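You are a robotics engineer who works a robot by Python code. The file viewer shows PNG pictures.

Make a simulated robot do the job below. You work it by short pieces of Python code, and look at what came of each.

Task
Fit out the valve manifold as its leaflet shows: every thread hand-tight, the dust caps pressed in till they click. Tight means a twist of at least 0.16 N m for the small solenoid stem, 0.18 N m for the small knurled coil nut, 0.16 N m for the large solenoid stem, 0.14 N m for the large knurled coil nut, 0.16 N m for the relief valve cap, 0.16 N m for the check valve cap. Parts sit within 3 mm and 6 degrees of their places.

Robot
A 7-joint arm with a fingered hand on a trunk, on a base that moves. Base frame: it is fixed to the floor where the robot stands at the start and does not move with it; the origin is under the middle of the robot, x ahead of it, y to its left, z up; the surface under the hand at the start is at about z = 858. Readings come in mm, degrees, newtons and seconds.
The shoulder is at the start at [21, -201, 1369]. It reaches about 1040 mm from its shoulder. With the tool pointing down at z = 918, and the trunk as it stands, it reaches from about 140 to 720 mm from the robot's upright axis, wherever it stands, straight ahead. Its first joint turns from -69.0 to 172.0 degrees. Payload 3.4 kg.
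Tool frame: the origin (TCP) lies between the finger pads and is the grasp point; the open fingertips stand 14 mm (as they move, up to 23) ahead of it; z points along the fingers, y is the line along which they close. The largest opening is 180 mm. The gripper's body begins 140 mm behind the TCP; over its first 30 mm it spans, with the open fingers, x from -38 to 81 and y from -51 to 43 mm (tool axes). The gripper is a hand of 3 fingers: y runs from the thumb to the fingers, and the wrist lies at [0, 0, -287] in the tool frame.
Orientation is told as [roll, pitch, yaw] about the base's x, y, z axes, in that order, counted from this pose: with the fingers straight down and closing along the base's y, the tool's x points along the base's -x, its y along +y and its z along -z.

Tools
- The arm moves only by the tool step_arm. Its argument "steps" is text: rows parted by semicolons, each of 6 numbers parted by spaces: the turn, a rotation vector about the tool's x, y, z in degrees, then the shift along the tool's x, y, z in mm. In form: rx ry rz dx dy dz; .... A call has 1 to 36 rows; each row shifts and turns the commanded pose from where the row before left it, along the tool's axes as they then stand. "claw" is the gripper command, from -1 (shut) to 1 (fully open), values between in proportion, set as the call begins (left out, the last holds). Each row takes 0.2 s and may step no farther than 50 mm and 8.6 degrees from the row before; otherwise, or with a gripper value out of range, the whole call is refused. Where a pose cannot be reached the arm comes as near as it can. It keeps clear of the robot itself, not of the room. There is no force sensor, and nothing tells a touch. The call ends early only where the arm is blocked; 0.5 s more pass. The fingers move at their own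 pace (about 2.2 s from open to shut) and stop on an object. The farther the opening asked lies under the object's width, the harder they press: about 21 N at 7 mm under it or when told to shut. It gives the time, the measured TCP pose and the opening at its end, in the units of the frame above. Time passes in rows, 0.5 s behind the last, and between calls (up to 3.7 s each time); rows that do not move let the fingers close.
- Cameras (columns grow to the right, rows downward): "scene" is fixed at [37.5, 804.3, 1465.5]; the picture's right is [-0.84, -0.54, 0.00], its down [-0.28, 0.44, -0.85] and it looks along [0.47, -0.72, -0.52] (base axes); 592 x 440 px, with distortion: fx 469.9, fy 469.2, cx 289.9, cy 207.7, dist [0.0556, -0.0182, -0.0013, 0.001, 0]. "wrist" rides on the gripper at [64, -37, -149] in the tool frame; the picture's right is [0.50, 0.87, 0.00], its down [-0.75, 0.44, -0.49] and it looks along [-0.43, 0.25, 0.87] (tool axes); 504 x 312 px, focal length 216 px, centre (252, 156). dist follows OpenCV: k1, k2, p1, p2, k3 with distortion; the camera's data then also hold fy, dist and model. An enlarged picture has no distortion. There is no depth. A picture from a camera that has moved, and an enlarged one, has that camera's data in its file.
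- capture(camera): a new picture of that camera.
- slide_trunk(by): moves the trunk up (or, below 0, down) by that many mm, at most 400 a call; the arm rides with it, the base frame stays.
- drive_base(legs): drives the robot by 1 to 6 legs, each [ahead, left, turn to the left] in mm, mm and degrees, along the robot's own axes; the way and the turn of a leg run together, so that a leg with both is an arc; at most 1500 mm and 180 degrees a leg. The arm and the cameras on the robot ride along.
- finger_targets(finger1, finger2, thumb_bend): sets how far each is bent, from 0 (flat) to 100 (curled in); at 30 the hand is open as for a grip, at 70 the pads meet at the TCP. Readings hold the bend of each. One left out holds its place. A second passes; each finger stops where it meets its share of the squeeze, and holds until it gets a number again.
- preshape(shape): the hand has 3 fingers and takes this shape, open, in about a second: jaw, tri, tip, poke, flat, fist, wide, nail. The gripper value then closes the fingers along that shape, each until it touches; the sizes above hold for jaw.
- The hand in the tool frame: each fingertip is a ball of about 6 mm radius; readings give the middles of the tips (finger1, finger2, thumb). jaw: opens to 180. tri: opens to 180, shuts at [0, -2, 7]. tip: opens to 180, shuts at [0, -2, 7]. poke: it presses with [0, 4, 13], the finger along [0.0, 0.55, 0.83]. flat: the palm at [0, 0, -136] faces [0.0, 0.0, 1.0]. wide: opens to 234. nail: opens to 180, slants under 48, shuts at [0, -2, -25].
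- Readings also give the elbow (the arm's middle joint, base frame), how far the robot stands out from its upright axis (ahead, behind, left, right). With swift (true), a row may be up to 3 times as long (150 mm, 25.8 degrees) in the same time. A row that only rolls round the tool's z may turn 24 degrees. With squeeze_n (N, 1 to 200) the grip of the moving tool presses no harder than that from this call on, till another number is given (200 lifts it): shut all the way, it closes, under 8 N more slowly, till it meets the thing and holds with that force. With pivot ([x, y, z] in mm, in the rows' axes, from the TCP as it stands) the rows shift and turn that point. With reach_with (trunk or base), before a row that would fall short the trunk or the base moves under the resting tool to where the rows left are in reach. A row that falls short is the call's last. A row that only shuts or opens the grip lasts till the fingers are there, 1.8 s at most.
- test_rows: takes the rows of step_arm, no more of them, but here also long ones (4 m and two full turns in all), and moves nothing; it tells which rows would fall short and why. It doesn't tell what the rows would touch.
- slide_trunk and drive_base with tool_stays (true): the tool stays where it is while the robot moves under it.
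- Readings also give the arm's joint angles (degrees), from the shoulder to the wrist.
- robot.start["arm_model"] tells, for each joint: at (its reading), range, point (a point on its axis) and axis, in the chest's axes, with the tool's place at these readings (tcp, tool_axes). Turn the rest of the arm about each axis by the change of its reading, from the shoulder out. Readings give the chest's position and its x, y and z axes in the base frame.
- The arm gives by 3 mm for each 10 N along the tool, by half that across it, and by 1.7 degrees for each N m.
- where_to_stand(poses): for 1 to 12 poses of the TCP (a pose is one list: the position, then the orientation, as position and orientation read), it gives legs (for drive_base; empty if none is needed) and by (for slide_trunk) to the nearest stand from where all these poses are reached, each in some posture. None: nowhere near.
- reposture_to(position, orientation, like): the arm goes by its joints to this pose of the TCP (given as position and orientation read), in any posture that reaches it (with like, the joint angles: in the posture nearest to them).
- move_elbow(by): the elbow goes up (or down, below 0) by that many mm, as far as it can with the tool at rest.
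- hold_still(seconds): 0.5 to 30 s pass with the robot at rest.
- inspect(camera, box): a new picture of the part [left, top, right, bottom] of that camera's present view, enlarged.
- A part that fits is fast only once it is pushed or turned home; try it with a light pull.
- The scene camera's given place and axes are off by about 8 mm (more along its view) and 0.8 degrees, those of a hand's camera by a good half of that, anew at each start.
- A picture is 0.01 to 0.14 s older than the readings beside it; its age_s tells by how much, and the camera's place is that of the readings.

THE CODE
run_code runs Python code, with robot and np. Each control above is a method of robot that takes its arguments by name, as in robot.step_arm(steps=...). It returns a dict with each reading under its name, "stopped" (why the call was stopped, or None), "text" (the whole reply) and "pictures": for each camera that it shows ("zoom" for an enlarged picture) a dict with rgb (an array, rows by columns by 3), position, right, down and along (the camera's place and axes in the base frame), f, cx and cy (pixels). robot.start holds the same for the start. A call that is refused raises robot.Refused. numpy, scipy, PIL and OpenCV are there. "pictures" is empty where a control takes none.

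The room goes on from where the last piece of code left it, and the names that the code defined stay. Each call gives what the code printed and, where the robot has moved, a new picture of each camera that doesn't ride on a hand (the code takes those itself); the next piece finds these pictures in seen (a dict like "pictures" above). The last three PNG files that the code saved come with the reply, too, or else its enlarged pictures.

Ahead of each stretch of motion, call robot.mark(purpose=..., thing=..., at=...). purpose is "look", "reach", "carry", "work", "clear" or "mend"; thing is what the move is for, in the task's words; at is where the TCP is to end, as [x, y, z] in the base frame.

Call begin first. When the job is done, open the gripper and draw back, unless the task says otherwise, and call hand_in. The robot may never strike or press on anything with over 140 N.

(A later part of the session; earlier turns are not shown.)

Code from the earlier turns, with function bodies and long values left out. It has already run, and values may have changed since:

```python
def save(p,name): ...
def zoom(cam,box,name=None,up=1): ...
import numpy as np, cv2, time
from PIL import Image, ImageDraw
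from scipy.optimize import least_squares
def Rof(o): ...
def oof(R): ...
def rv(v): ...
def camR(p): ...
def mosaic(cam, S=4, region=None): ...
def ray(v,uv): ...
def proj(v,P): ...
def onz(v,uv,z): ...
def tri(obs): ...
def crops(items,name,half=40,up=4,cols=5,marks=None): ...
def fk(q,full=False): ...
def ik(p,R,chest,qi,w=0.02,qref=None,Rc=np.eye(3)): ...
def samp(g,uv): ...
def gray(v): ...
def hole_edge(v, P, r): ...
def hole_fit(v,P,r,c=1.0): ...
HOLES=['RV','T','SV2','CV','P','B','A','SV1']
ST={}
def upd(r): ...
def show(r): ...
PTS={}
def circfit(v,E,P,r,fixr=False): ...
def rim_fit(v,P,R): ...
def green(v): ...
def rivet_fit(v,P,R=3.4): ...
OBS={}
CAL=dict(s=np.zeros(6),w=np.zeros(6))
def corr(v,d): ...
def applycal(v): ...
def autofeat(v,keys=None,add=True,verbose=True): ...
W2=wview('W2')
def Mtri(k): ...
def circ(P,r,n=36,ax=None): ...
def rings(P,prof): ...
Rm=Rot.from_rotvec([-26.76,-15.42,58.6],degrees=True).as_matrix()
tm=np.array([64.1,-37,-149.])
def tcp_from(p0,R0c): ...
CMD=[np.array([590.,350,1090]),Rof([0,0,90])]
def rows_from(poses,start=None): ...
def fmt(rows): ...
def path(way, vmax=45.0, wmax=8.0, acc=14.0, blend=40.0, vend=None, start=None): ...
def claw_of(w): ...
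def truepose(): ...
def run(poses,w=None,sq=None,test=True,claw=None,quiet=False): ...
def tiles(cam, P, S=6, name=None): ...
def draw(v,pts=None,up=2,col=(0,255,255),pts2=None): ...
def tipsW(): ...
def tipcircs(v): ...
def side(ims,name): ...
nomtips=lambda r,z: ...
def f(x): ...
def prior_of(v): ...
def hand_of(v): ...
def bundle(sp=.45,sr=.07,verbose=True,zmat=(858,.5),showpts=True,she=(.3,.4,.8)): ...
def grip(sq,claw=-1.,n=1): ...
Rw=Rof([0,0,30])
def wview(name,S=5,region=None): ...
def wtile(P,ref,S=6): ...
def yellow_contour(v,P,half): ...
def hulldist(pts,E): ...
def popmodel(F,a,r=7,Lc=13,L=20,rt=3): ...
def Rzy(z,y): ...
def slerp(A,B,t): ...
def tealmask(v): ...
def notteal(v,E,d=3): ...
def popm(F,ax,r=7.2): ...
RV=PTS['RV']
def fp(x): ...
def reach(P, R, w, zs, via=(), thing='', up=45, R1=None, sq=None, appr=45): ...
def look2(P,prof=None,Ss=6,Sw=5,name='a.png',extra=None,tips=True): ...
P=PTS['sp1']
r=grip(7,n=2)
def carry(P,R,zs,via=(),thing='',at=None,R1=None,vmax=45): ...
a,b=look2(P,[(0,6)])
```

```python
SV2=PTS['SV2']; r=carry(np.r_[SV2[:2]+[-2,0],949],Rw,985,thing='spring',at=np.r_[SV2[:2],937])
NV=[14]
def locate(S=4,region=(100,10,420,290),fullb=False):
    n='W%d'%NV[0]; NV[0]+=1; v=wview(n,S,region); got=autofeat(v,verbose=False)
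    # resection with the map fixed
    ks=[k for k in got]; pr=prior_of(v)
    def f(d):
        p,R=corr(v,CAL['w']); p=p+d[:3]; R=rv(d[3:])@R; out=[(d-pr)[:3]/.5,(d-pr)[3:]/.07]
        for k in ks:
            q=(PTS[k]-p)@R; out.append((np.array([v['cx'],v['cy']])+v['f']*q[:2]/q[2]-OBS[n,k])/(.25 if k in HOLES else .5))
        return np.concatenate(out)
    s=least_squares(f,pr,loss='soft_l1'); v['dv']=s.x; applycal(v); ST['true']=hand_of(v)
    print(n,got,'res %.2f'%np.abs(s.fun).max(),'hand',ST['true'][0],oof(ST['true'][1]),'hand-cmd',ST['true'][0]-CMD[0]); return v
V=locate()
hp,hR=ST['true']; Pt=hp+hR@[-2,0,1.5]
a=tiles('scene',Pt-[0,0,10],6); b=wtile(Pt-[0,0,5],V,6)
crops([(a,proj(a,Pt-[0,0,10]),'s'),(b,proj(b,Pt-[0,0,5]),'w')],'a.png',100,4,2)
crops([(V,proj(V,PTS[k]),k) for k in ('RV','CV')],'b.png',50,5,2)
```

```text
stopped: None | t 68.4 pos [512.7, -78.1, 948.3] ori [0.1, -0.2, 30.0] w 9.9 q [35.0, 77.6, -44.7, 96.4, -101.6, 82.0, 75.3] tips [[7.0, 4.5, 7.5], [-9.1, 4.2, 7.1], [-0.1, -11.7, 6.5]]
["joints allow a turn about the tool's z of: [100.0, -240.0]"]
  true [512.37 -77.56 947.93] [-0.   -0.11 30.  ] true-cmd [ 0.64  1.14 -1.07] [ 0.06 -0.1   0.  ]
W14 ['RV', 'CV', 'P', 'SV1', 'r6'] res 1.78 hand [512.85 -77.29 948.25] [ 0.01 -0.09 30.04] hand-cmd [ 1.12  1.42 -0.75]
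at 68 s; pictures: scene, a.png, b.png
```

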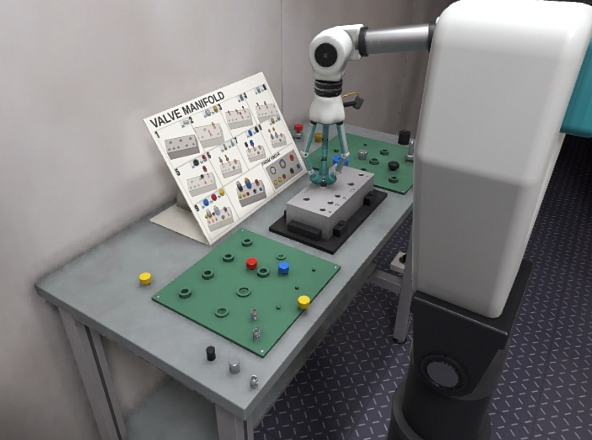

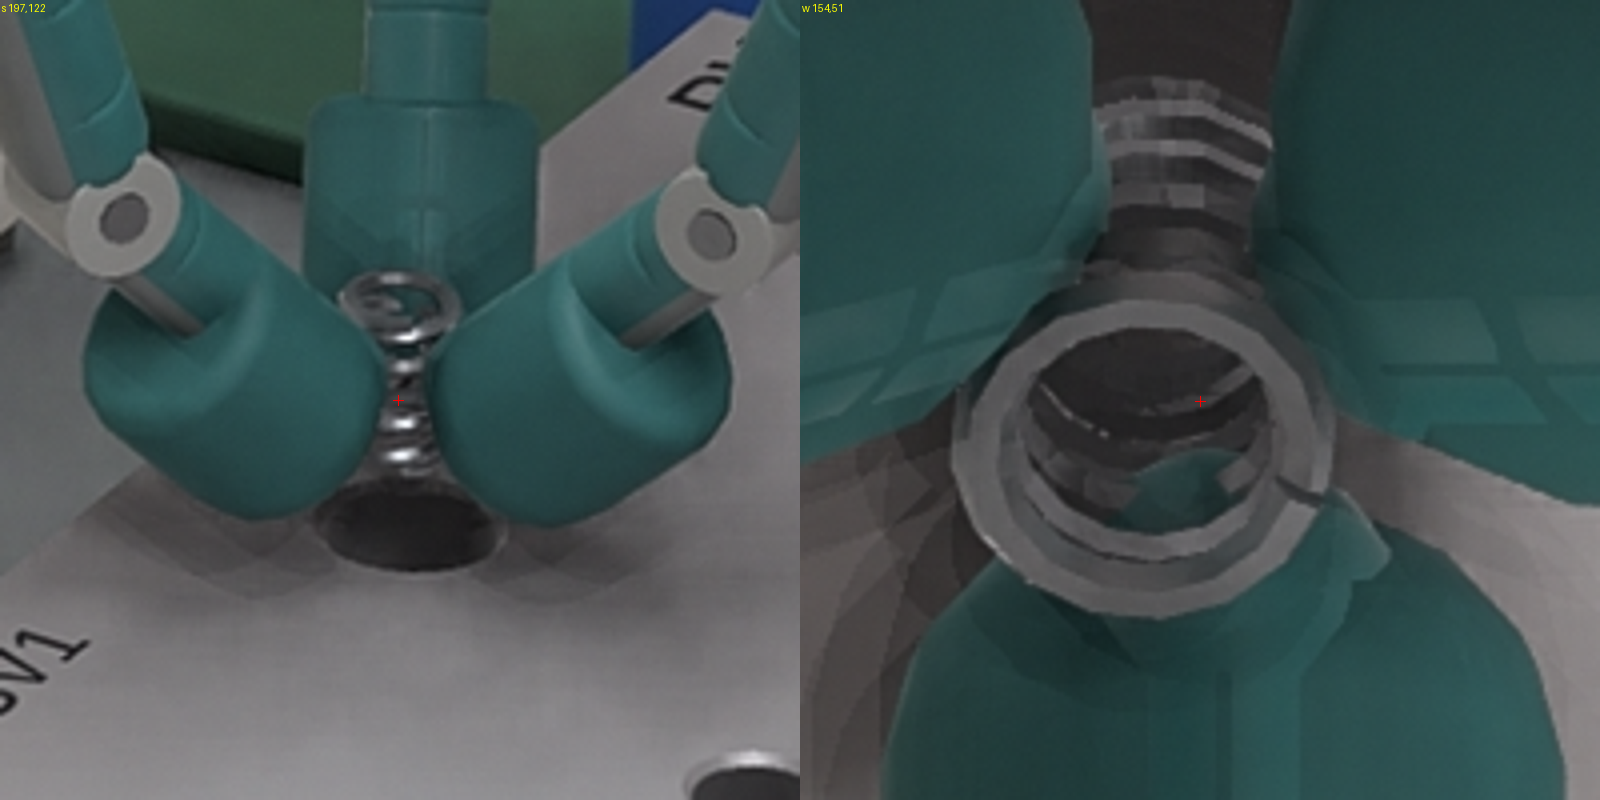

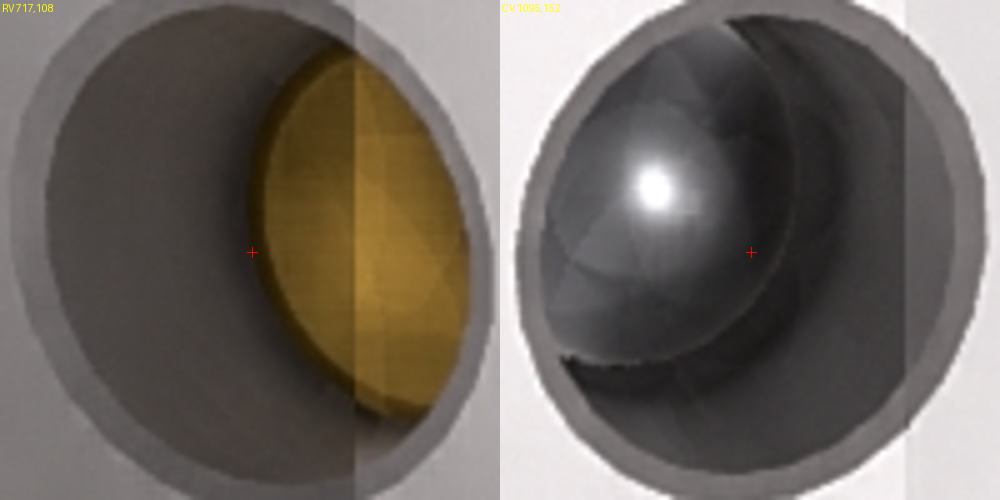

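```python
def cropuv(v,P,half,up,xy,xoff=0):
    uv=proj(v,P); return np.array([int(round(uv[0]))-half,int(round(uv[1]))-half])+(np.array(xy,float)-[xoff,0])/up
def fitcyl(a,b,ta,tb,L,r,ua=None,ub=None,va=None,vb=None,rb=None,sig_tilt=.15):
    # top centre in both views; bottom centre column / extreme rows where known
    T=tri([(a,ta),(b,tb)])[0]; rb=rb or r
    def f(x):
        ax=np.r_[x[3:],-1]; ax/=np.linalg.norm(ax); Bc=x[:3]+ax*L; c=circ(Bc,rb,90,ax)
        o=[(proj(a,x[:3])-ta)*.4,(proj(b,x[:3])-tb)*.135,x[3:]/sig_tilt*.2]
        if ua is not None: o.append([(proj(a,Bc)[0]-ua)*.4*.5])
        if ub is not None: o.append([(proj(b,Bc)[0]-ub)*.135*.5])
        if va is not None: o.append([(proj(a,c)[:,1].max()-va)*.4*.5])
        if vb is not None: o.append([(proj(b,c)[:,1].min()-vb)*.135*.5])
        return np.concatenate(o)
    s=least_squares(f,np.r_[T,.001,.001],x_scale=[1,1,1,.1,.1]); ax=np.r_[s.x[3:],-1]; ax/=np.linalg.norm(ax)
    print('top',s.x[:3],'bottom',s.x[:3]+ax*L,'tilt %.1f'%np.degrees(np.arccos(-ax[2])),ax,'res',np.abs(s.fun).max().round(2)); return s.x[:3],ax
A_=lambda xy: np.array([197,122])+np.array(xy)/4; B_=lambda xy: np.array([154,51])+(np.array(xy)-[800,0])/4
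T,ax=fitcyl(a,b,A_((400,306)),B_((1143,455)),17.5,6,ua=A_((405,0))[0],ub=B_((1176,0))[0],va=A_((0,492))[1],vb=B_((0,76))[1]); print(SV2)
for k,pts in (('RV',[(248,200),(300,65),(290,340),(400,418)]),):
    E=np.array(pts)/5+[717,108]
    for dep in (18,20,22,24,26): print(dep,np.linalg.norm(np.array([onz(V,e,921.8-dep) for e in E])[:,:2]-PTS[k][:2],axis=1))
E=(np.array([(800,170),(730,22),(760,280),(640,362),(565,358)])-[500,0])/5+[1095,152]
for dep in (18,22,26,30,34): c=PTS['CV']-[0,0,dep]; print('ball',dep,[round(float(np.linalg.norm(np.cross(c-V['position'],ray(V,e)))),1) for e in E])
```

```text
top [515.77 -77.61 946.51] bottom [514.72 -77.33 929.04] tilt 3.5 [-0.06  0.02 -1.  ] res 0.32
[513.73 -78.7  921.77]
18 [4.58 6.04 4.92 6.28]
20 [5.05 6.2  5.33 6.38]
22 [5.53 6.4  5.75 6.5 ]
24 [6.01 6.62 6.19 6.66]
26 [6.49 6.87 6.63 6.84]
ball 18 [4.5, 6.9, 3.7, 5.4, 6.9]
ball 22 [5.0, 6.9, 4.3, 5.7, 6.9]
ball 26 [5.5, 6.9, 4.9, 5.9, 6.9]
ball 30 [6.0, 7.0, 5.5, 6.3, 7.0]
ball 34 [6.6, 7.1, 6.2, 6.6, 7.1]
at 68 s; pictures: none, as the robot has not moved
```

```python
def insert(d,dz,R=None,first=3.,step=4.):
    R=CMD[1] if R is None else R; c0=CMD[0].copy(); d=np.r_[d[:2],0]
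    ps=[(c0+d*.6+[0,0,-first*.35],slerp(CMD[1],R,.6)),(c0+d+[0,0,-first],R)]
    n=max(1,int(np.ceil((dz-first)/step)))
    ps+=[(c0+d+[0,0,-first-(dz-first)*(i+1)/n],R) for i in range(n)]
    return run(ps)
def release(w,thing,sq=None):
    robot.mark(purpose='clear',thing=thing,at=[float(x) for x in CMD[0]])
    kw=dict(steps='0 0 0 0 0 0',claw=claw_of(w))
    if sq: kw['squeeze_n']=sq
    r=upd(robot.step_arm(**kw)); show(r); ST['true']=truepose(); return r
mid=T+ax*13
r=insert(SV2-mid,11.5)
r=release(30,'spring')
look2(SV2+[0,0,5],None,tips=False);
```

```text
stopped: None | t 69.8 pos [511.0, -80.3, 937.0] ori [0.1, -0.2, 30.0] w 10.2 q [33.9, 77.5, -45.2, 95.7, -101.9, 80.4, 74.9] tips [[7.7, 2.7, 7.2], [-9.1, 4.2, 7.1], [-0.1, -11.7, 6.5]]
["joints allow a turn about the tool's z of: [100.0, -240.0]"]
  true [511.22 -80.78 935.94] [-0.    0.05 29.99] true-cmd [ 0.74 -0.77 -1.56] [-0.03  0.04 -0.01]
stopped: None | t 71.1 pos [511.7, -79.3, 936.8] ori [0.1, -0.2, 30.0] w 30.6 q [34.0, 77.5, -45.2, 95.8, -101.9, 80.5, 75.0] tips [[18.6, 10.4, 7.2], [-19.0, 9.9, 7.2], [-0.3, -22.2, 7.0]]
["joints allow a turn about the tool's z of: [100.0, -240.0]"]
at 71 s; pictures: scene, a.png
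```

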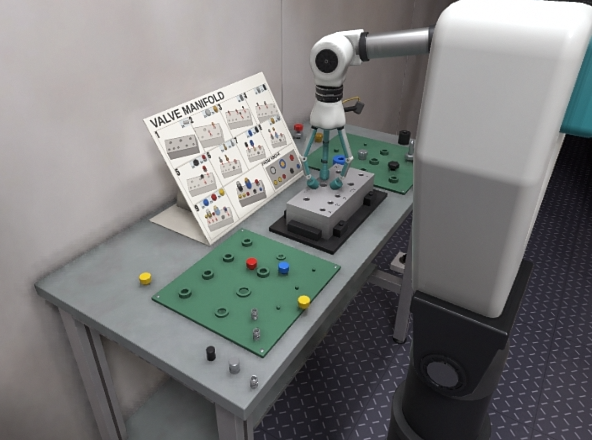

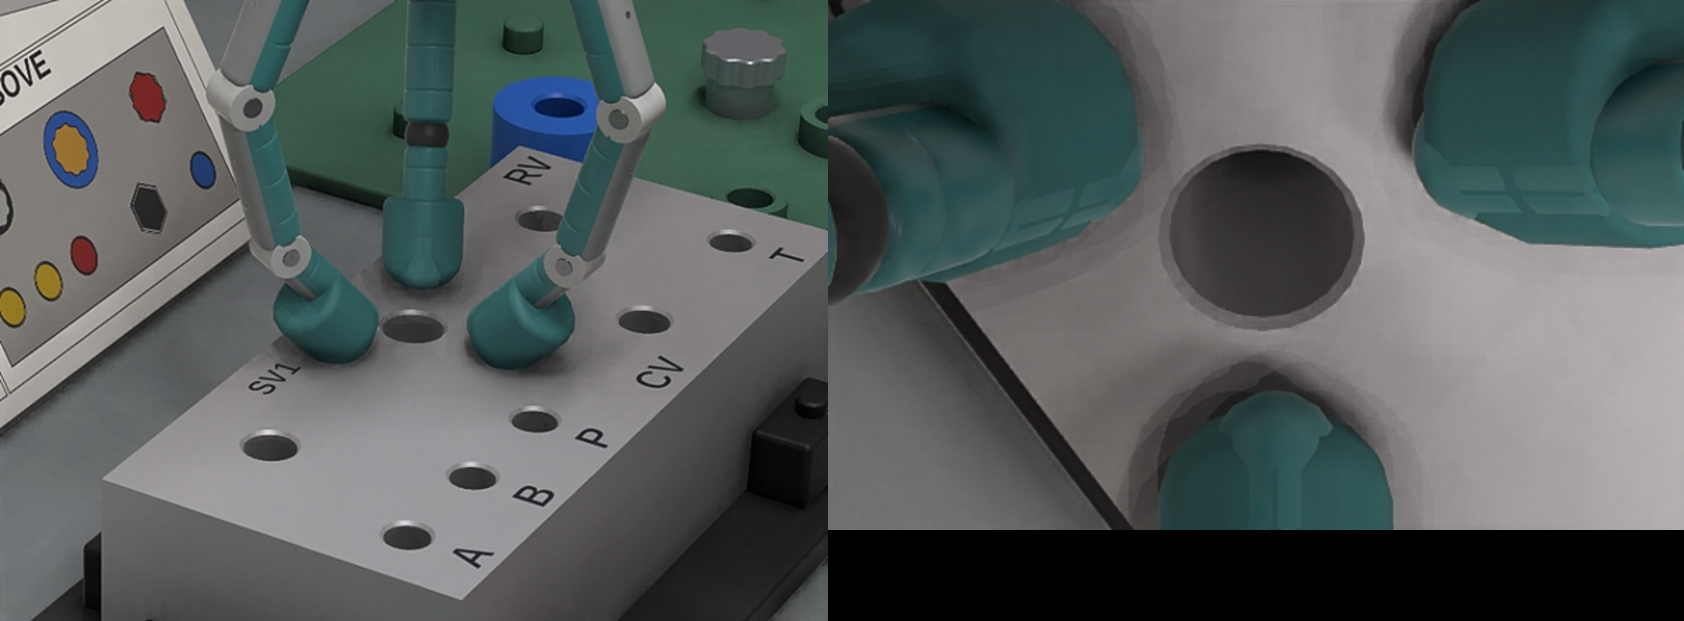

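```python
P=PTS['sp2']; print(P)
r=reach(P+[-.5,-.7,3.6],Rw,30,975,thing='spring')
def handoff(b,uv,ztool):
    # point seen at uv in the wrist tile, at tool depth ztool -> tool xy
    Rcam=Rm@rv(CAL['w'][3:]); pc=tm+Rm@CAL['w'][:3]; d=Rcam@np.array([(uv[0]-b['cx'])/b['f'],(uv[1]-b['cy'])/b['f'],1]); return pc+d*(ztool-pc[2])/d[2]
def projT(b,Pt):
    Rcam=Rm@rv(CAL['w'][3:]); pc=tm+Rm@CAL['w'][:3]; q=(np.asarray(Pt,float)-pc)@Rcam
    return np.stack([b['cx']+b['f']*q[...,0]/q[...,2],b['cy']+b['f']*q[...,1]/q[...,2]],-1)
def meanpose():
    L=[ST['true'][0],np.array(ST['position']),CMD[0]]; return np.mean(L,0)
def pregrasp(P,r,Sw=5):
    # wrist tile with the circle drawn where the part's top would be if centred on the hand's axis
    a=tiles('scene',P,6); b=tiles('wrist',P,Sw); zt=meanpose()[2]-P[2]; print('top at tool z',zt)
    im=draw(b,None,2); d=ImageDraw.Draw(im)
    for q in projT(b,circ([0,0,zt],r))*2: d.ellipse([q[0]-1,q[1]-1,q[0]+1,q[1]+1],fill=(255,60,60))
    c=projT(b,[0,0,zt]); print('centre px',c*2,'mm/px(2x) ~%.3f'%(165/b['f']/2))
    side([im,draw(a,circ(P,r),1.4)],'a.png'); return a,b,zt
a,b,zt=pregrasp(P,6)
```

```text
[424.66 317.55 875.44]
stopped: None | t 74.6 pos [424.4, 316.2, 879.7] ori [0.1, -0.1, 30.0] w 30.6 q [48.5, 36.7, -73.3, 115.2, -123.9, 94.5, 132.3] tips [[19.0, 11.1, 6.9], [-19.0, 9.9, 7.2], [-0.3, -22.2, 7.0]]
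["joints allow a turn about the tool's z of: [60.0, -320.0]"]
  true [423.59 317.52 878.55] [-0.09 -0.   30.03] true-cmd [-0.56  0.67 -0.49] [-0.08 -0.05  0.03]
top at tool z 3.6580254446389517
centre px [516.21 302.82] mm/px(2x) ~0.077
at 75 s; pictures: scene, a.png
```

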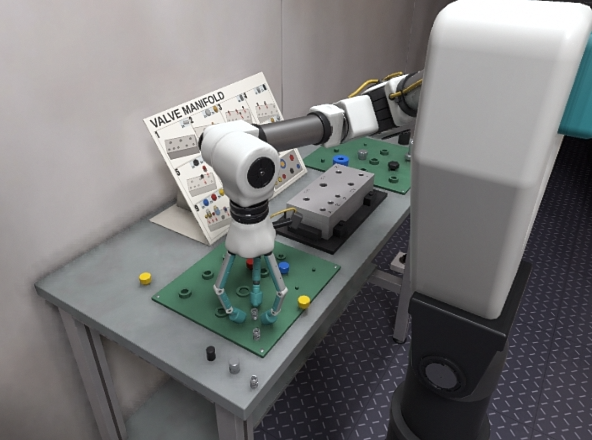

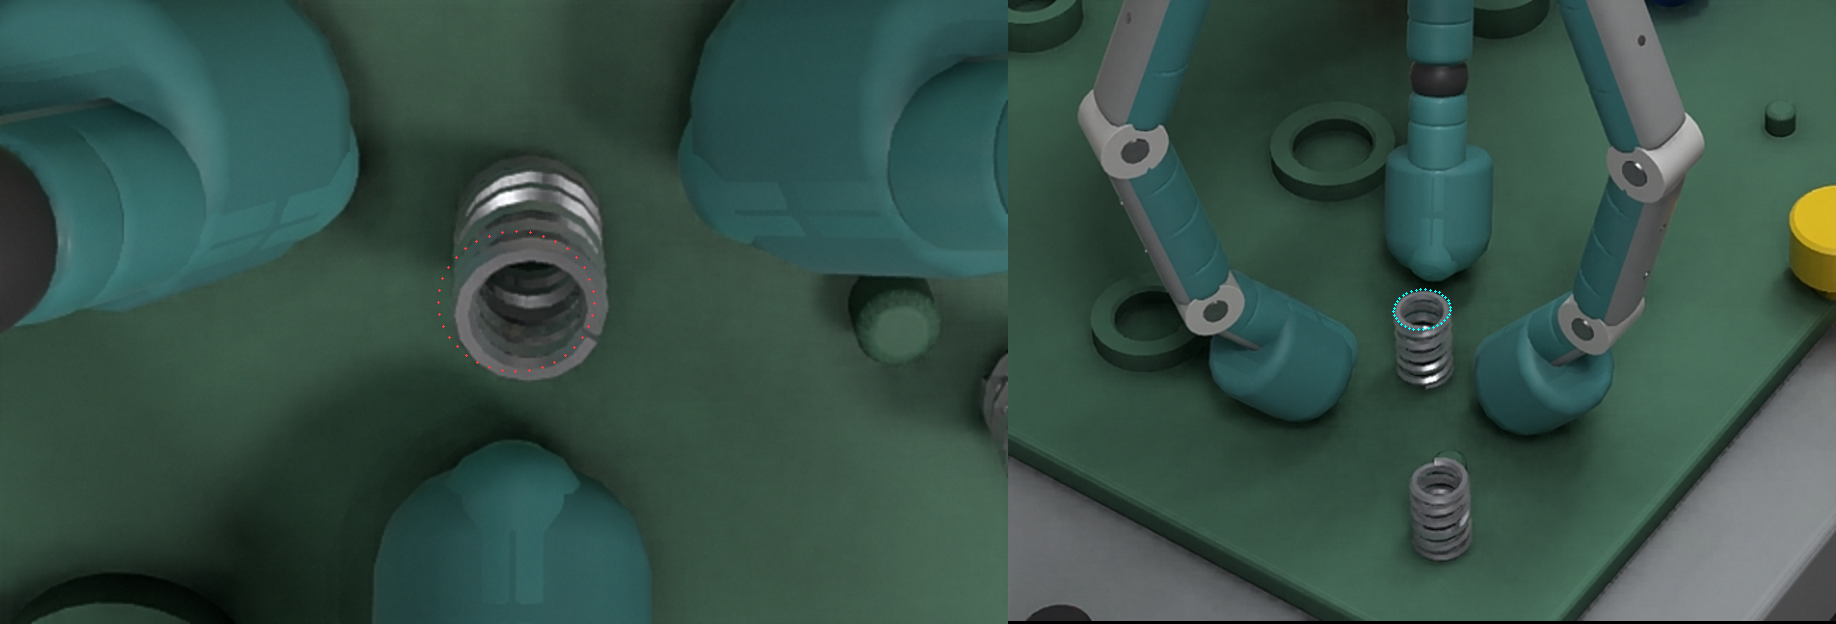

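```python
r=grip(7,n=2)
SV1=PTS['SV1']; r=carry(np.r_[SV1[:2]+[-1,-1],951],Rw,985,thing='spring',at=np.r_[SV1[:2],937])
def hoverlook(zt,half=100,up=4,dz=(10,5)):
    V=locate(); hp,hR=ST['true']; Pt=hp+hR@[0,0,zt]
    a=tiles('scene',Pt-[0,0,dz[0]],6); b=wtile(Pt-[0,0,dz[1]],V,6)
    crops([(a,proj(a,Pt-[0,0,dz[0]]),'s'),(b,proj(b,Pt-[0,0,dz[1]]),'w')],'a.png',half,up,2)
    oa=np.round(proj(a,Pt-[0,0,dz[0]])).astype(int)-half; ob=np.round(proj(b,Pt-[0,0,dz[1]])).astype(int)-half
    return V,a,b,(lambda xy: oa+np.array(xy,float)/up),(lambda xy: ob+(np.array(xy,float)-[2*half*up,0])/up)
V,a,b,A_,B_=hoverlook(3)
crops([(V,proj(V,PTS[k]),k) for k in ('SV2',)],'b.png',60,5,2)
```

```text
stopped: None | t 75.9 pos [424.4, 316.4, 879.8] ori [0.1, -0.2, 30.0] w 8.7 q [48.5, 36.7, -73.3, 115.2, -123.9, 94.5, 132.4] tips [[7.2, 4.0, 7.3], [-9.8, 6.5, 7.5], [-0.3, -9.0, 6.9]]
["joints allow a turn about the tool's z of: [60.0, -320.0]"]
  bend [69.0, 68.0, 68.0] true [423.66 317.82 878.7 ]
stopped: None | t 79.2 pos [513.1, -0.3, 951.8] ori [0.1, -0.1, 30.0] w 8.8 q [52.1, 74.1, -63.6, 103.1, -102.3, 82.1, 87.7] tips [[7.2, 4.0, 7.3], [-10.2, 6.2, 7.1], [-0.6, -8.6, 5.9]]
["joints allow a turn about the tool's z of: [80.0, -260.0]"]
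  true [512.33  -0.75 950.73] [-0.02 -0.04 30.08] true-cmd [ 0.82 -1.06 -0.27] [ 0.   -0.04  0.08]
W15 ['SV2', 'P', 'B', 'A'] res 2.28 hand [513.55  -0.51 950.89] [-0.02 -0.06 30.02] hand-cmd [ 2.04 -0.82 -0.11]
at 79 s; pictures: scene, a.png, b.png
```

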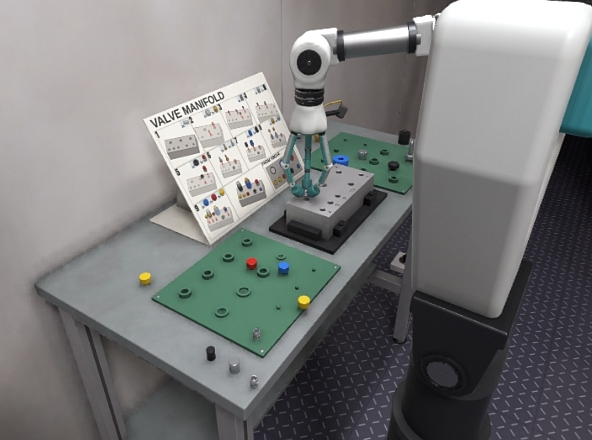

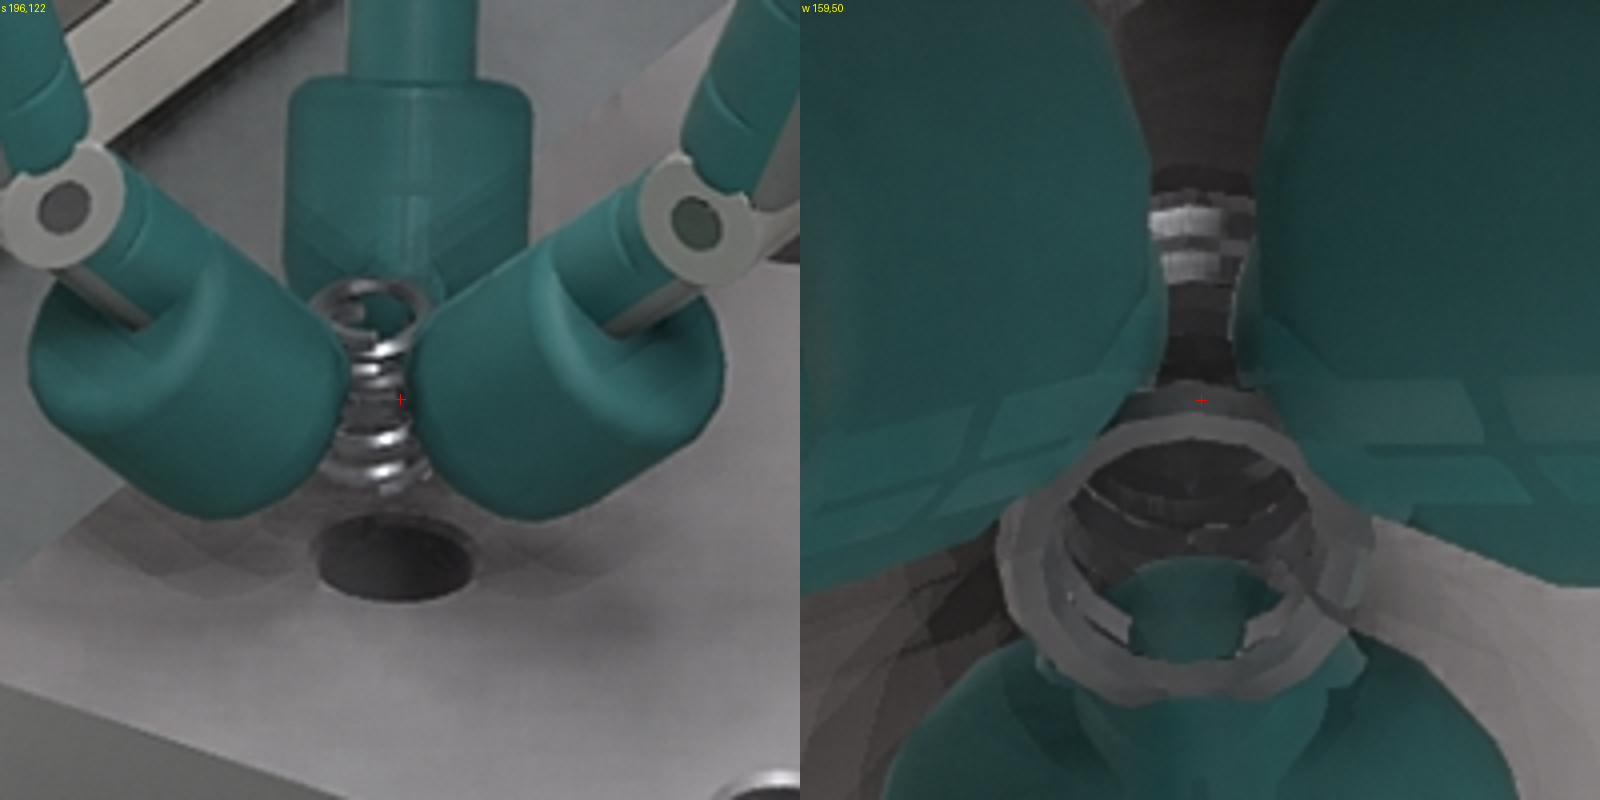

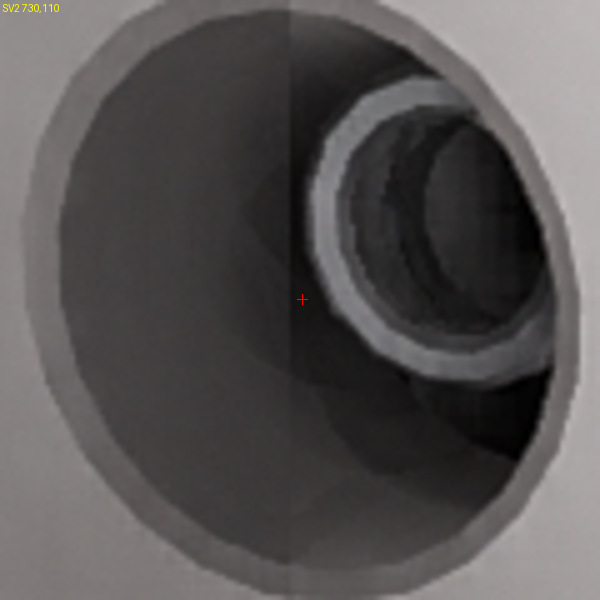

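```python
E=np.array([(310,215),(325,150),(370,95),(430,76),(330,300),(385,358),(470,382),(540,365)])/5+[730,110]
for dep in (28,30,32,34,36):
    P_,r_,_,res=circfit(V,E,PTS['SV2']-[0,0,dep],6); print(dep,P_-PTS['SV2'],round(r_,2))
T,ax=fitcyl(a,b,A_((371,316)),B_((1190,555)),17.5,6,ua=A_((380,0))[0],ub=B_((1195,0))[0],va=A_((0,497))[1],vb=B_((0,165))[1]); print(SV1)
```

```text
28 [ -0.61  -1.24 -28.  ] 5.59
30 [ -0.24  -1.39 -30.  ] 5.64
32 [  0.13  -1.54 -32.  ] 5.7
34 [  0.5   -1.69 -34.  ] 5.75
36 [  0.87  -1.84 -36.  ] 5.81
top [515.45   2.13 947.83] bottom [514.92   1.32 930.35] tilt 3.2 [-0.03 -0.05 -1.  ] res 0.39
[512.51   1.31 921.77]
at 79 s; pictures: none, as the robot has not moved
```

```python
r=insert(SV1-(T+ax*13),14.2,first=5)
r=release(30,'spring')
look2(SV1+[0,0,5],None,tips=False,name='b.png');
```

```text
stopped: None | t 80.5 pos [509.6, 0.6, 935.9] ori [0.1, -0.2, 30.0] w 8.7 q [50.8, 73.8, -64.2, 102.9, -103.2, 80.4, 88.0] tips [[7.2, 4.0, 7.3], [-10.3, 5.4, 7.3], [0.1, -8.9, 7.6]]
["joints allow a turn about the tool's z of: [80.0, -260.0]"]
  true [510.51  -0.11 936.04] [-0.17 -0.05 30.04] true-cmd [ 1.55 -0.19 -0.76] [-0.12 -0.13  0.04]
stopped: None | t 81.7 pos [510.1, 0.6, 935.5] ori [0.1, -0.2, 30.0] w 30.9 q [50.8, 73.8, -64.2, 102.8, -103.2, 80.4, 87.9] tips [[17.5, 10.2, 6.9], [-19.5, 11.8, 6.7], [0.3, -21.3, 7.4]]
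["joints allow a turn about the tool's z of: [80.0, -260.0]"]
at 82 s; pictures: scene, b.png
```

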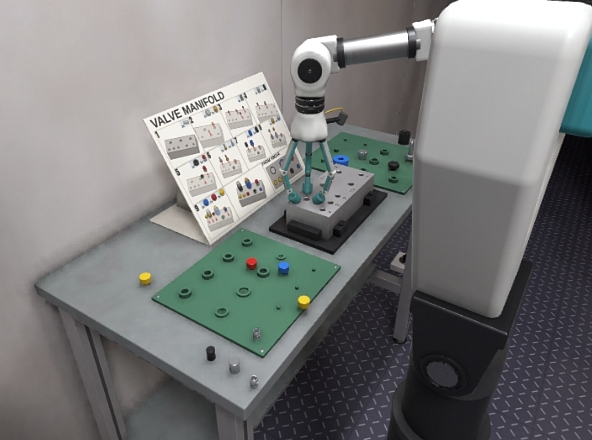

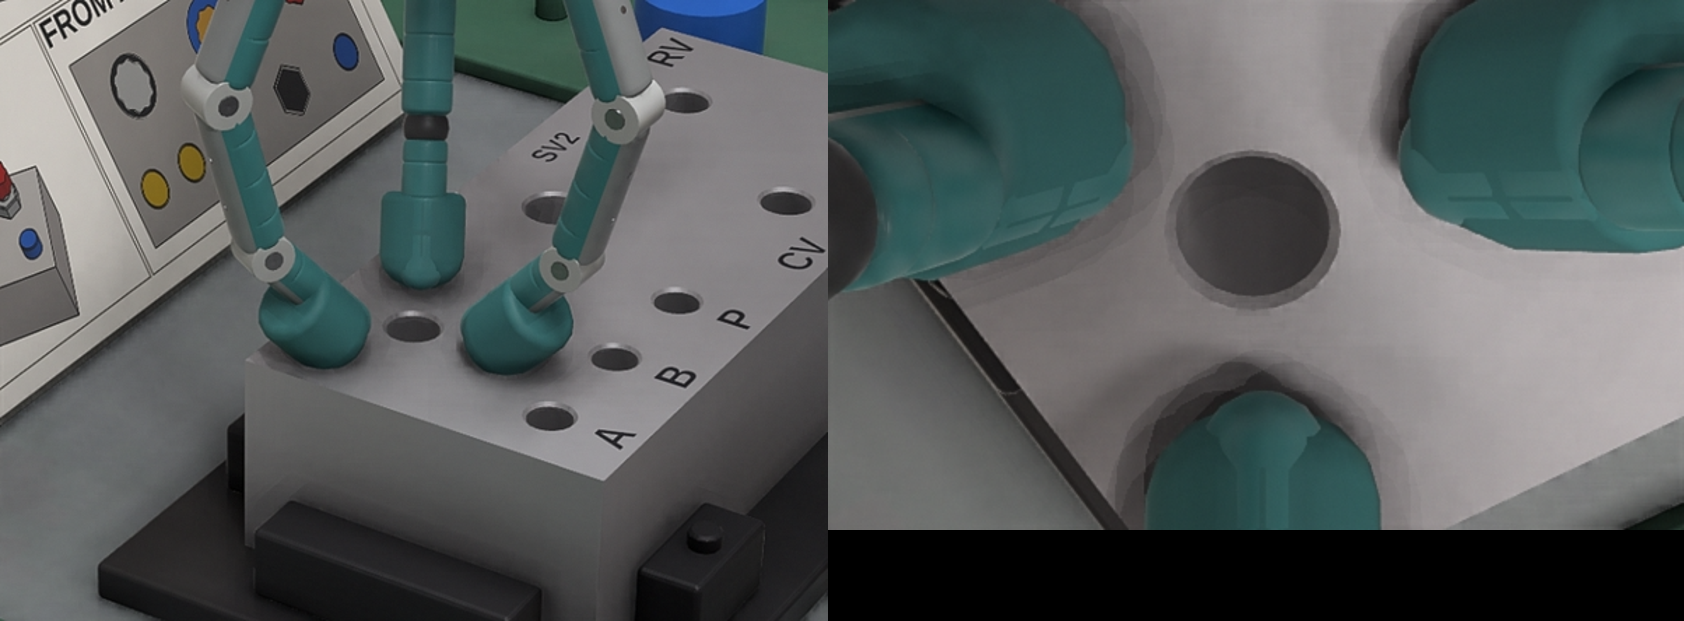

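```python
print('peg',onz(W2,np.array((1025,393))/.6,864))
P=PTS['sp3']; print(P)
r=reach(P+[-.5,.2,3.3],Rof([0,0,55]),30,975,thing='spring')
a,b,zt=pregrasp(P,6)
```

```text
peg [403.46 339.88 864.  ]
[392.75 353.95 874.97]
stopped: None | t 85.2 pos [393.9, 355.1, 877.9] ori [0.1, 0.0, 54.9] w 31.4 q [50.7, 31.5, -79.0, 116.7, -124.7, 95.0, 115.7] tips [[17.5, 10.2, 6.9], [-18.0, 10.9, 7.2], [0.3, -21.3, 7.4]]
["joints allow a turn about the tool's z of: [80.0, -310.0]"]
  true [393.48 355.24 877.02] [-0.06  0.04 54.81] true-cmd [ 1.23  1.09 -1.25] [-0.06 -0.03 -0.19]
top at tool z 2.761450613770421
centre px [496.16 324.04] mm/px(2x) ~0.077
at 85 s; pictures: scene, a.png
```

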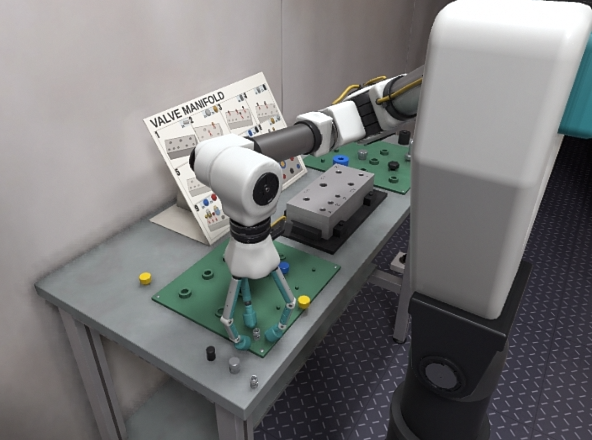

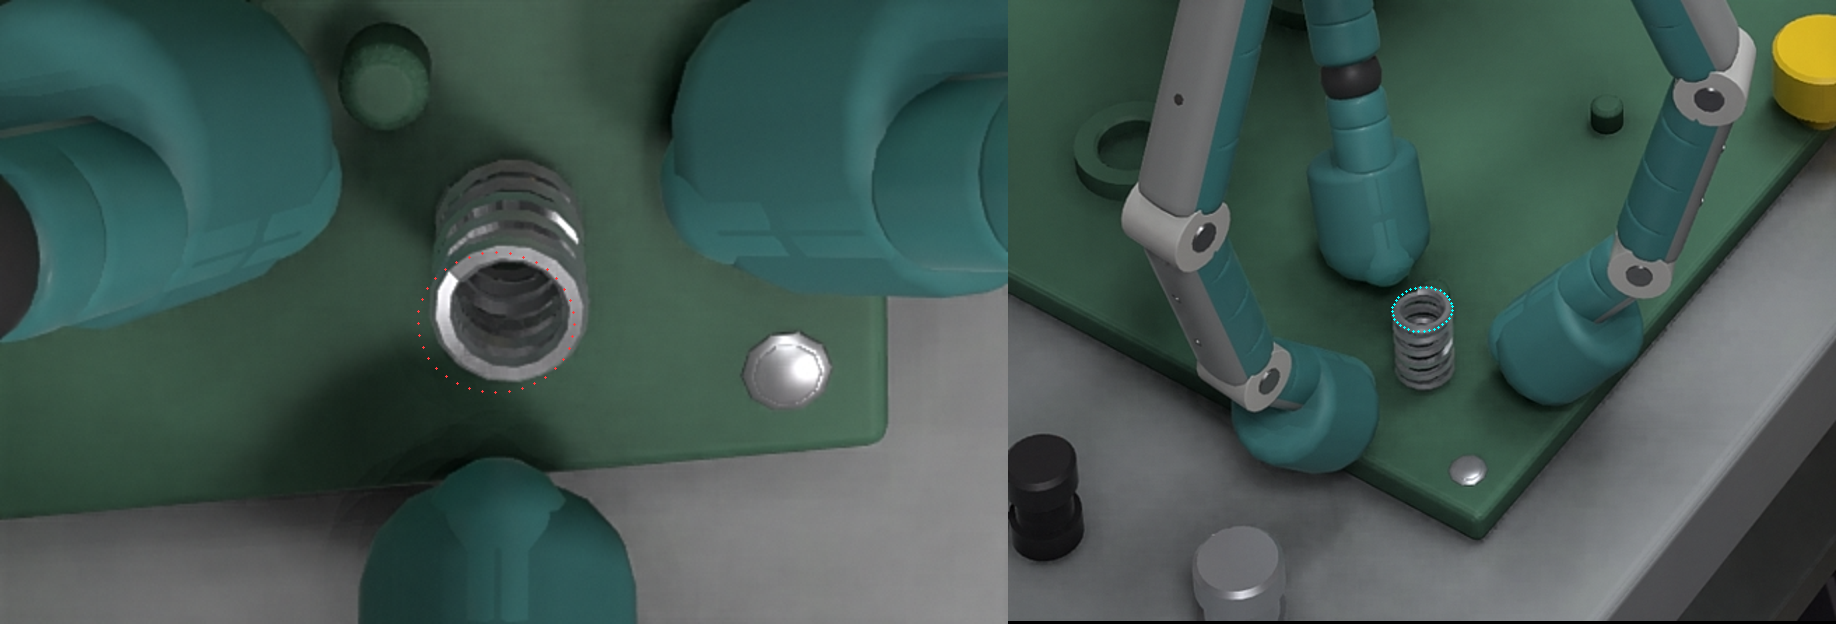

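```python
def gripshift(dtool,sq,n=2):
    dtool=np.array(dtool,float); r=upd(robot.step_arm(steps=fmt([np.r_[0,0,0,dtool]]+[np.zeros(6)]*n),claw=-1.,squeeze_n=sq)); CMD[0]=CMD[0]+CMD[1]@dtool
    show(r); ST['true']=truepose(); return r
o=handoff(b,np.array((509,313))/2,zt); print(o)
r=gripshift([o[0],o[1],-.7],7)
CV=PTS['CV']; r=carry(np.r_[CV[:2]+[-1,-1],950],Rw,985,thing='spring',at=np.r_[CV[:2],937])
V,a,b,A_,B_=hoverlook(3)
```

```text
[1.31 0.37 2.76]
stopped: None | t 87.1 pos [393.5, 354.4, 876.9] ori [0.1, 0.0, 54.9] w 9.0 q [50.6, 31.7, -79.0, 116.8, -124.7, 94.9, 115.6] tips [[10.2, 4.6, 6.5], [-9.7, 4.6, 5.7], [0.0, -7.8, 6.7]]
["joints allow a turn about the tool's z of: [80.0, -310.0]"]
stopped: None | t 92.0 pos [461.2, -120.3, 949.2] ori [0.1, 0.1, 29.9] w 10.2 q [48.1, 89.6, -66.9, 99.7, -93.9, 71.5, 71.0] tips [[10.2, 4.6, 6.5], [-8.2, 5.3, 6.3], [-0.1, -7.9, 5.8]]
["joints allow a turn about the tool's z of: [100.0, -240.0]"]
  true [ 459.3  -120.63  948.55] [ 0.09  0.19 29.88] true-cmd [-0.04 -0.11 -1.45] [-0.02  0.21 -0.12]
W16 ['T', 'P', 'B', 'A'] res 0.61 hand [ 459.83 -120.84  948.91] [ 0.04  0.12 29.91] hand-cmd [ 0.49 -0.32 -1.09]
at 92 s; pictures: scene, a.png
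```

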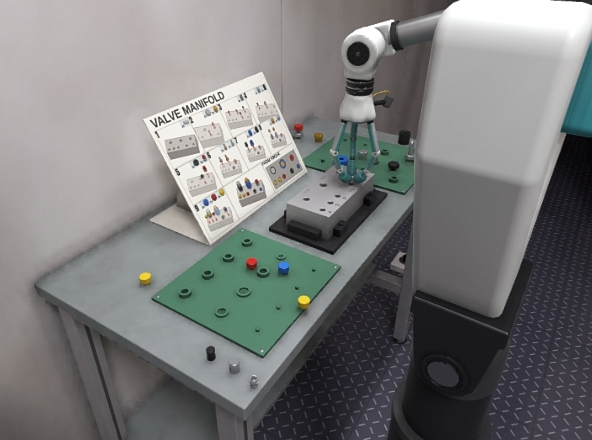

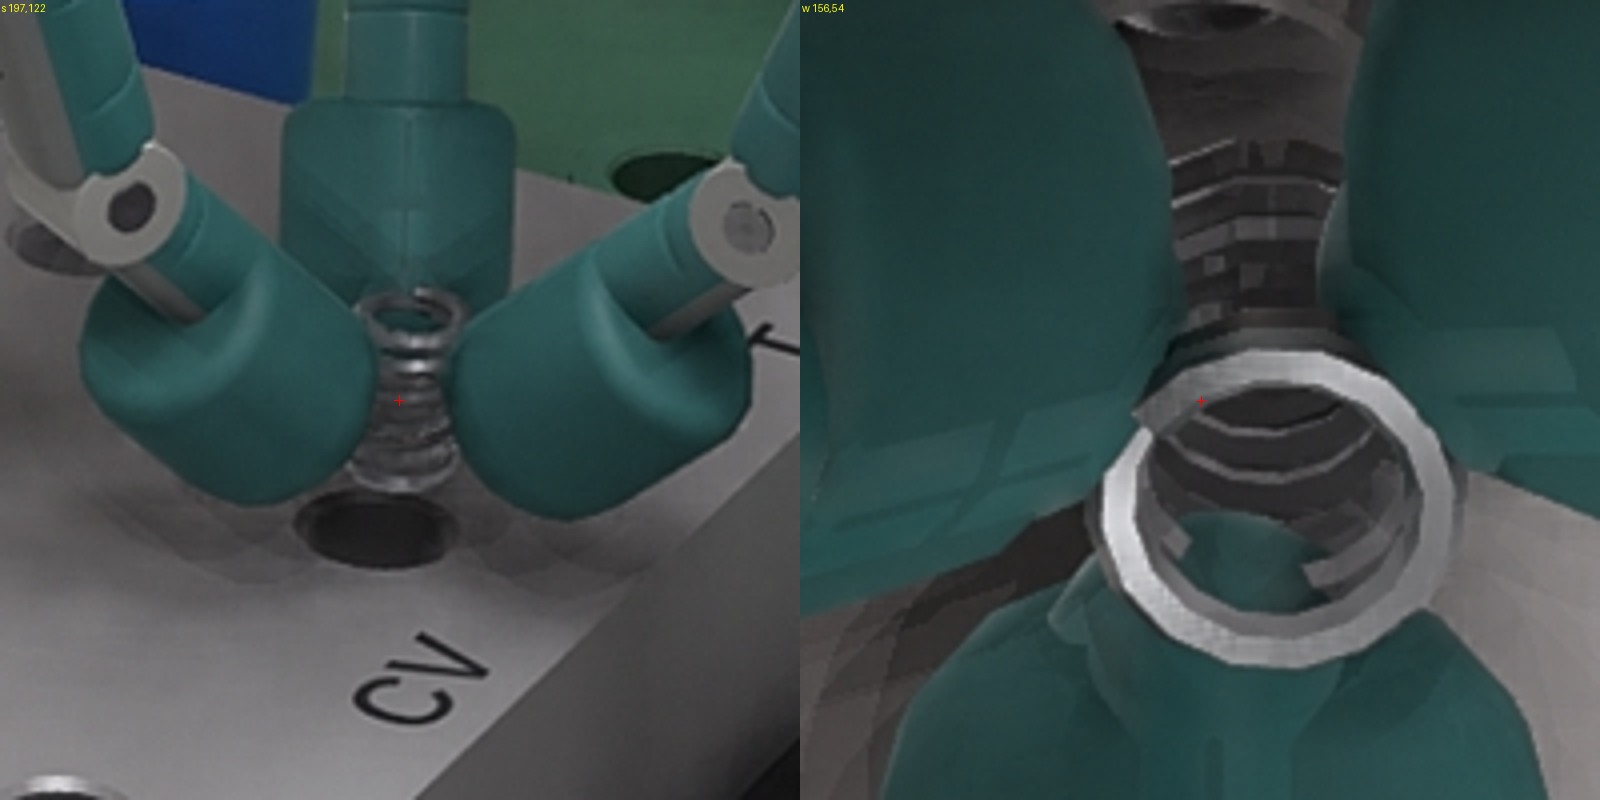

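```python
T,ax=fitcyl(a,b,A_((410,318)),B_((1278,508)),17.5,6,ua=A_((403,0))[0],ub=B_((1278,0))[0],va=A_((0,494))[1],vb=B_((0,136))[1]); print(CV)
assert np.degrees(np.arccos(-ax[2]))<6 and np.linalg.norm((CV-T)[:2])<5
r=insert(CV-(T+ax*13),ST['true'][0][2]-936.7,first=4.5)
r=release(30,'spring')
look2(CV+[0,0,5],None,tips=False,name='b.png');
```

```text
top [ 458.3  -118.69  946.73] bottom [ 458.03 -118.53  929.24] tilt 1.0 [-0.02  0.01 -1.  ] res 0.34
[ 460.34 -119.52  921.77]
stopped: None | t 93.5 pos [461.6, -121.2, 937.1] ori [0.2, 0.1, 29.9] w 10.2 q [47.4, 88.6, -67.4, 98.5, -94.3, 70.5, 70.8] tips [[10.2, 4.6, 6.5], [-8.6, 5.2, 5.7], [-0.1, -7.9, 5.8]]
["joints allow a turn about the tool's z of: [100.0, -240.0]"]
  true [ 460.97 -120.97  936.62] [ 0.26  0.23 29.9 ] true-cmd [-0.61  0.49 -1.17] [ 0.12  0.33 -0.1 ]
stopped: None | t 95.1 pos [461.8, -121.2, 937.1] ori [0.2, 0.1, 29.9] w 29.4 q [47.4, 88.6, -67.4, 98.5, -94.3, 70.5, 70.8] tips [[18.1, 11.3, 6.5], [-19.4, 9.8, 7.6], [-0.3, -22.7, 7.6]]
["joints allow a turn about the tool's z of: [100.0, -240.0]"]
at 95 s; pictures: scene, b.png
```

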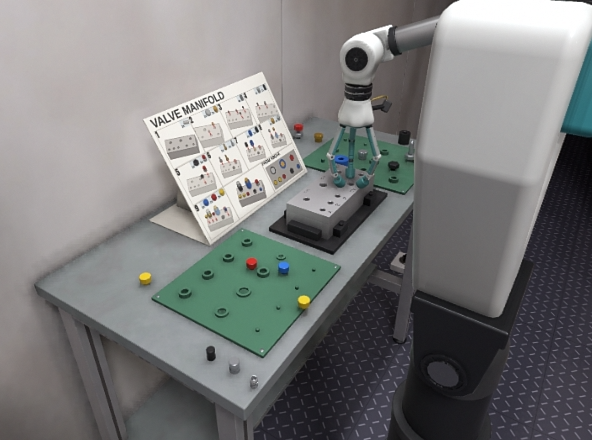

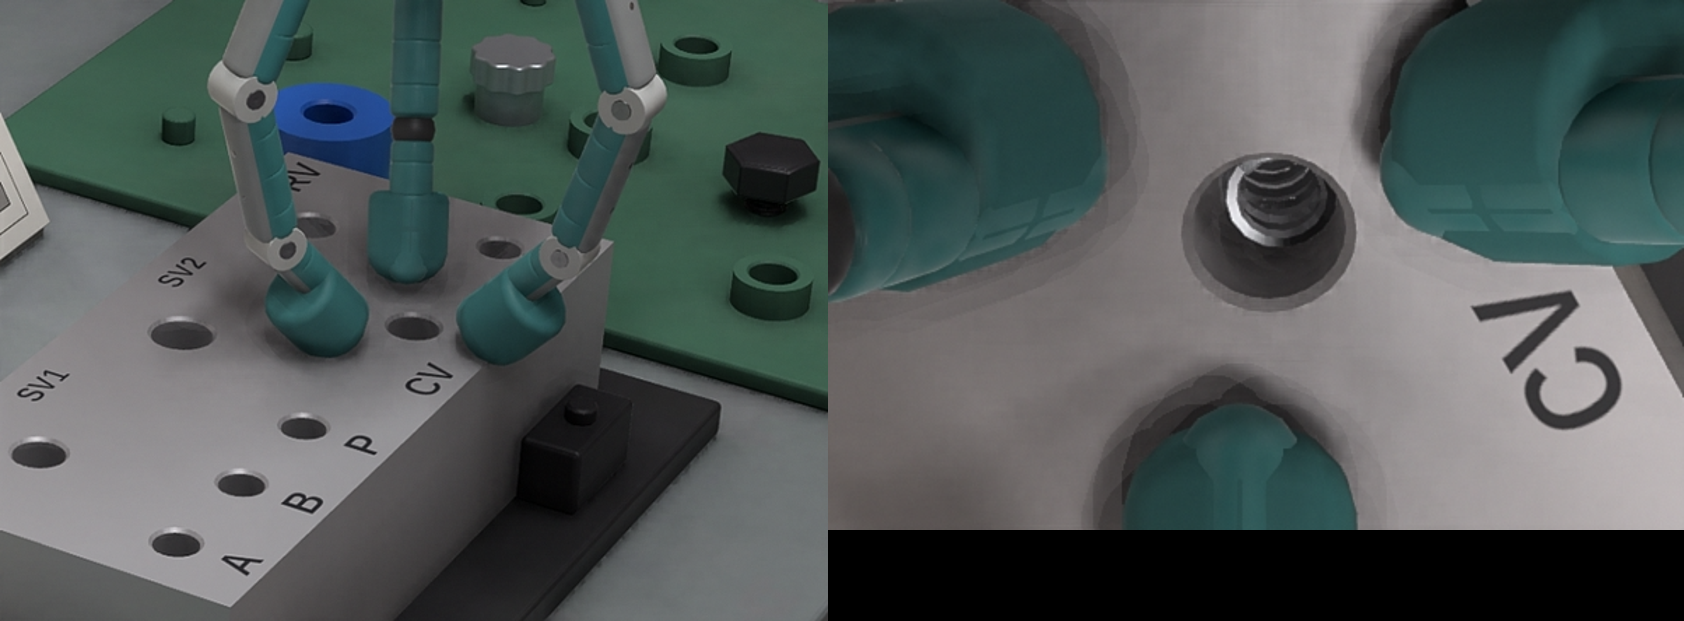

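```python
P=PTS['sp4']; print(P)
r=reach(P+[-1.0,-.6,3.8],Rof([0,0,40]),30,975,thing='spring')
a,b,zt=pregrasp(P,6)
```

```text
[342.08 427.74 866.91]
stopped: None | t 99.9 pos [342.4, 428.5, 868.7] ori [0.0, 0.0, 40.0] w 29.3 q [52.7, 19.6, -87.3, 114.9, -126.4, 95.3, 142.9] tips [[18.1, 11.3, 6.5], [-19.4, 9.8, 7.6], [-0.3, -22.7, 7.6]]
["joints allow a turn about the tool's z of: [50.0, -340.0]"]
  true [342.58 426.79 868.81] [-0.01  0.07 40.18] true-cmd [ 1.5  -0.36 -1.9 ] [-0.05  0.04  0.18]
top at tool z 2.495115633958335
centre px [494.15 299.6 ] mm/px(2x) ~0.077
at 100 s; pictures: scene, a.png
```

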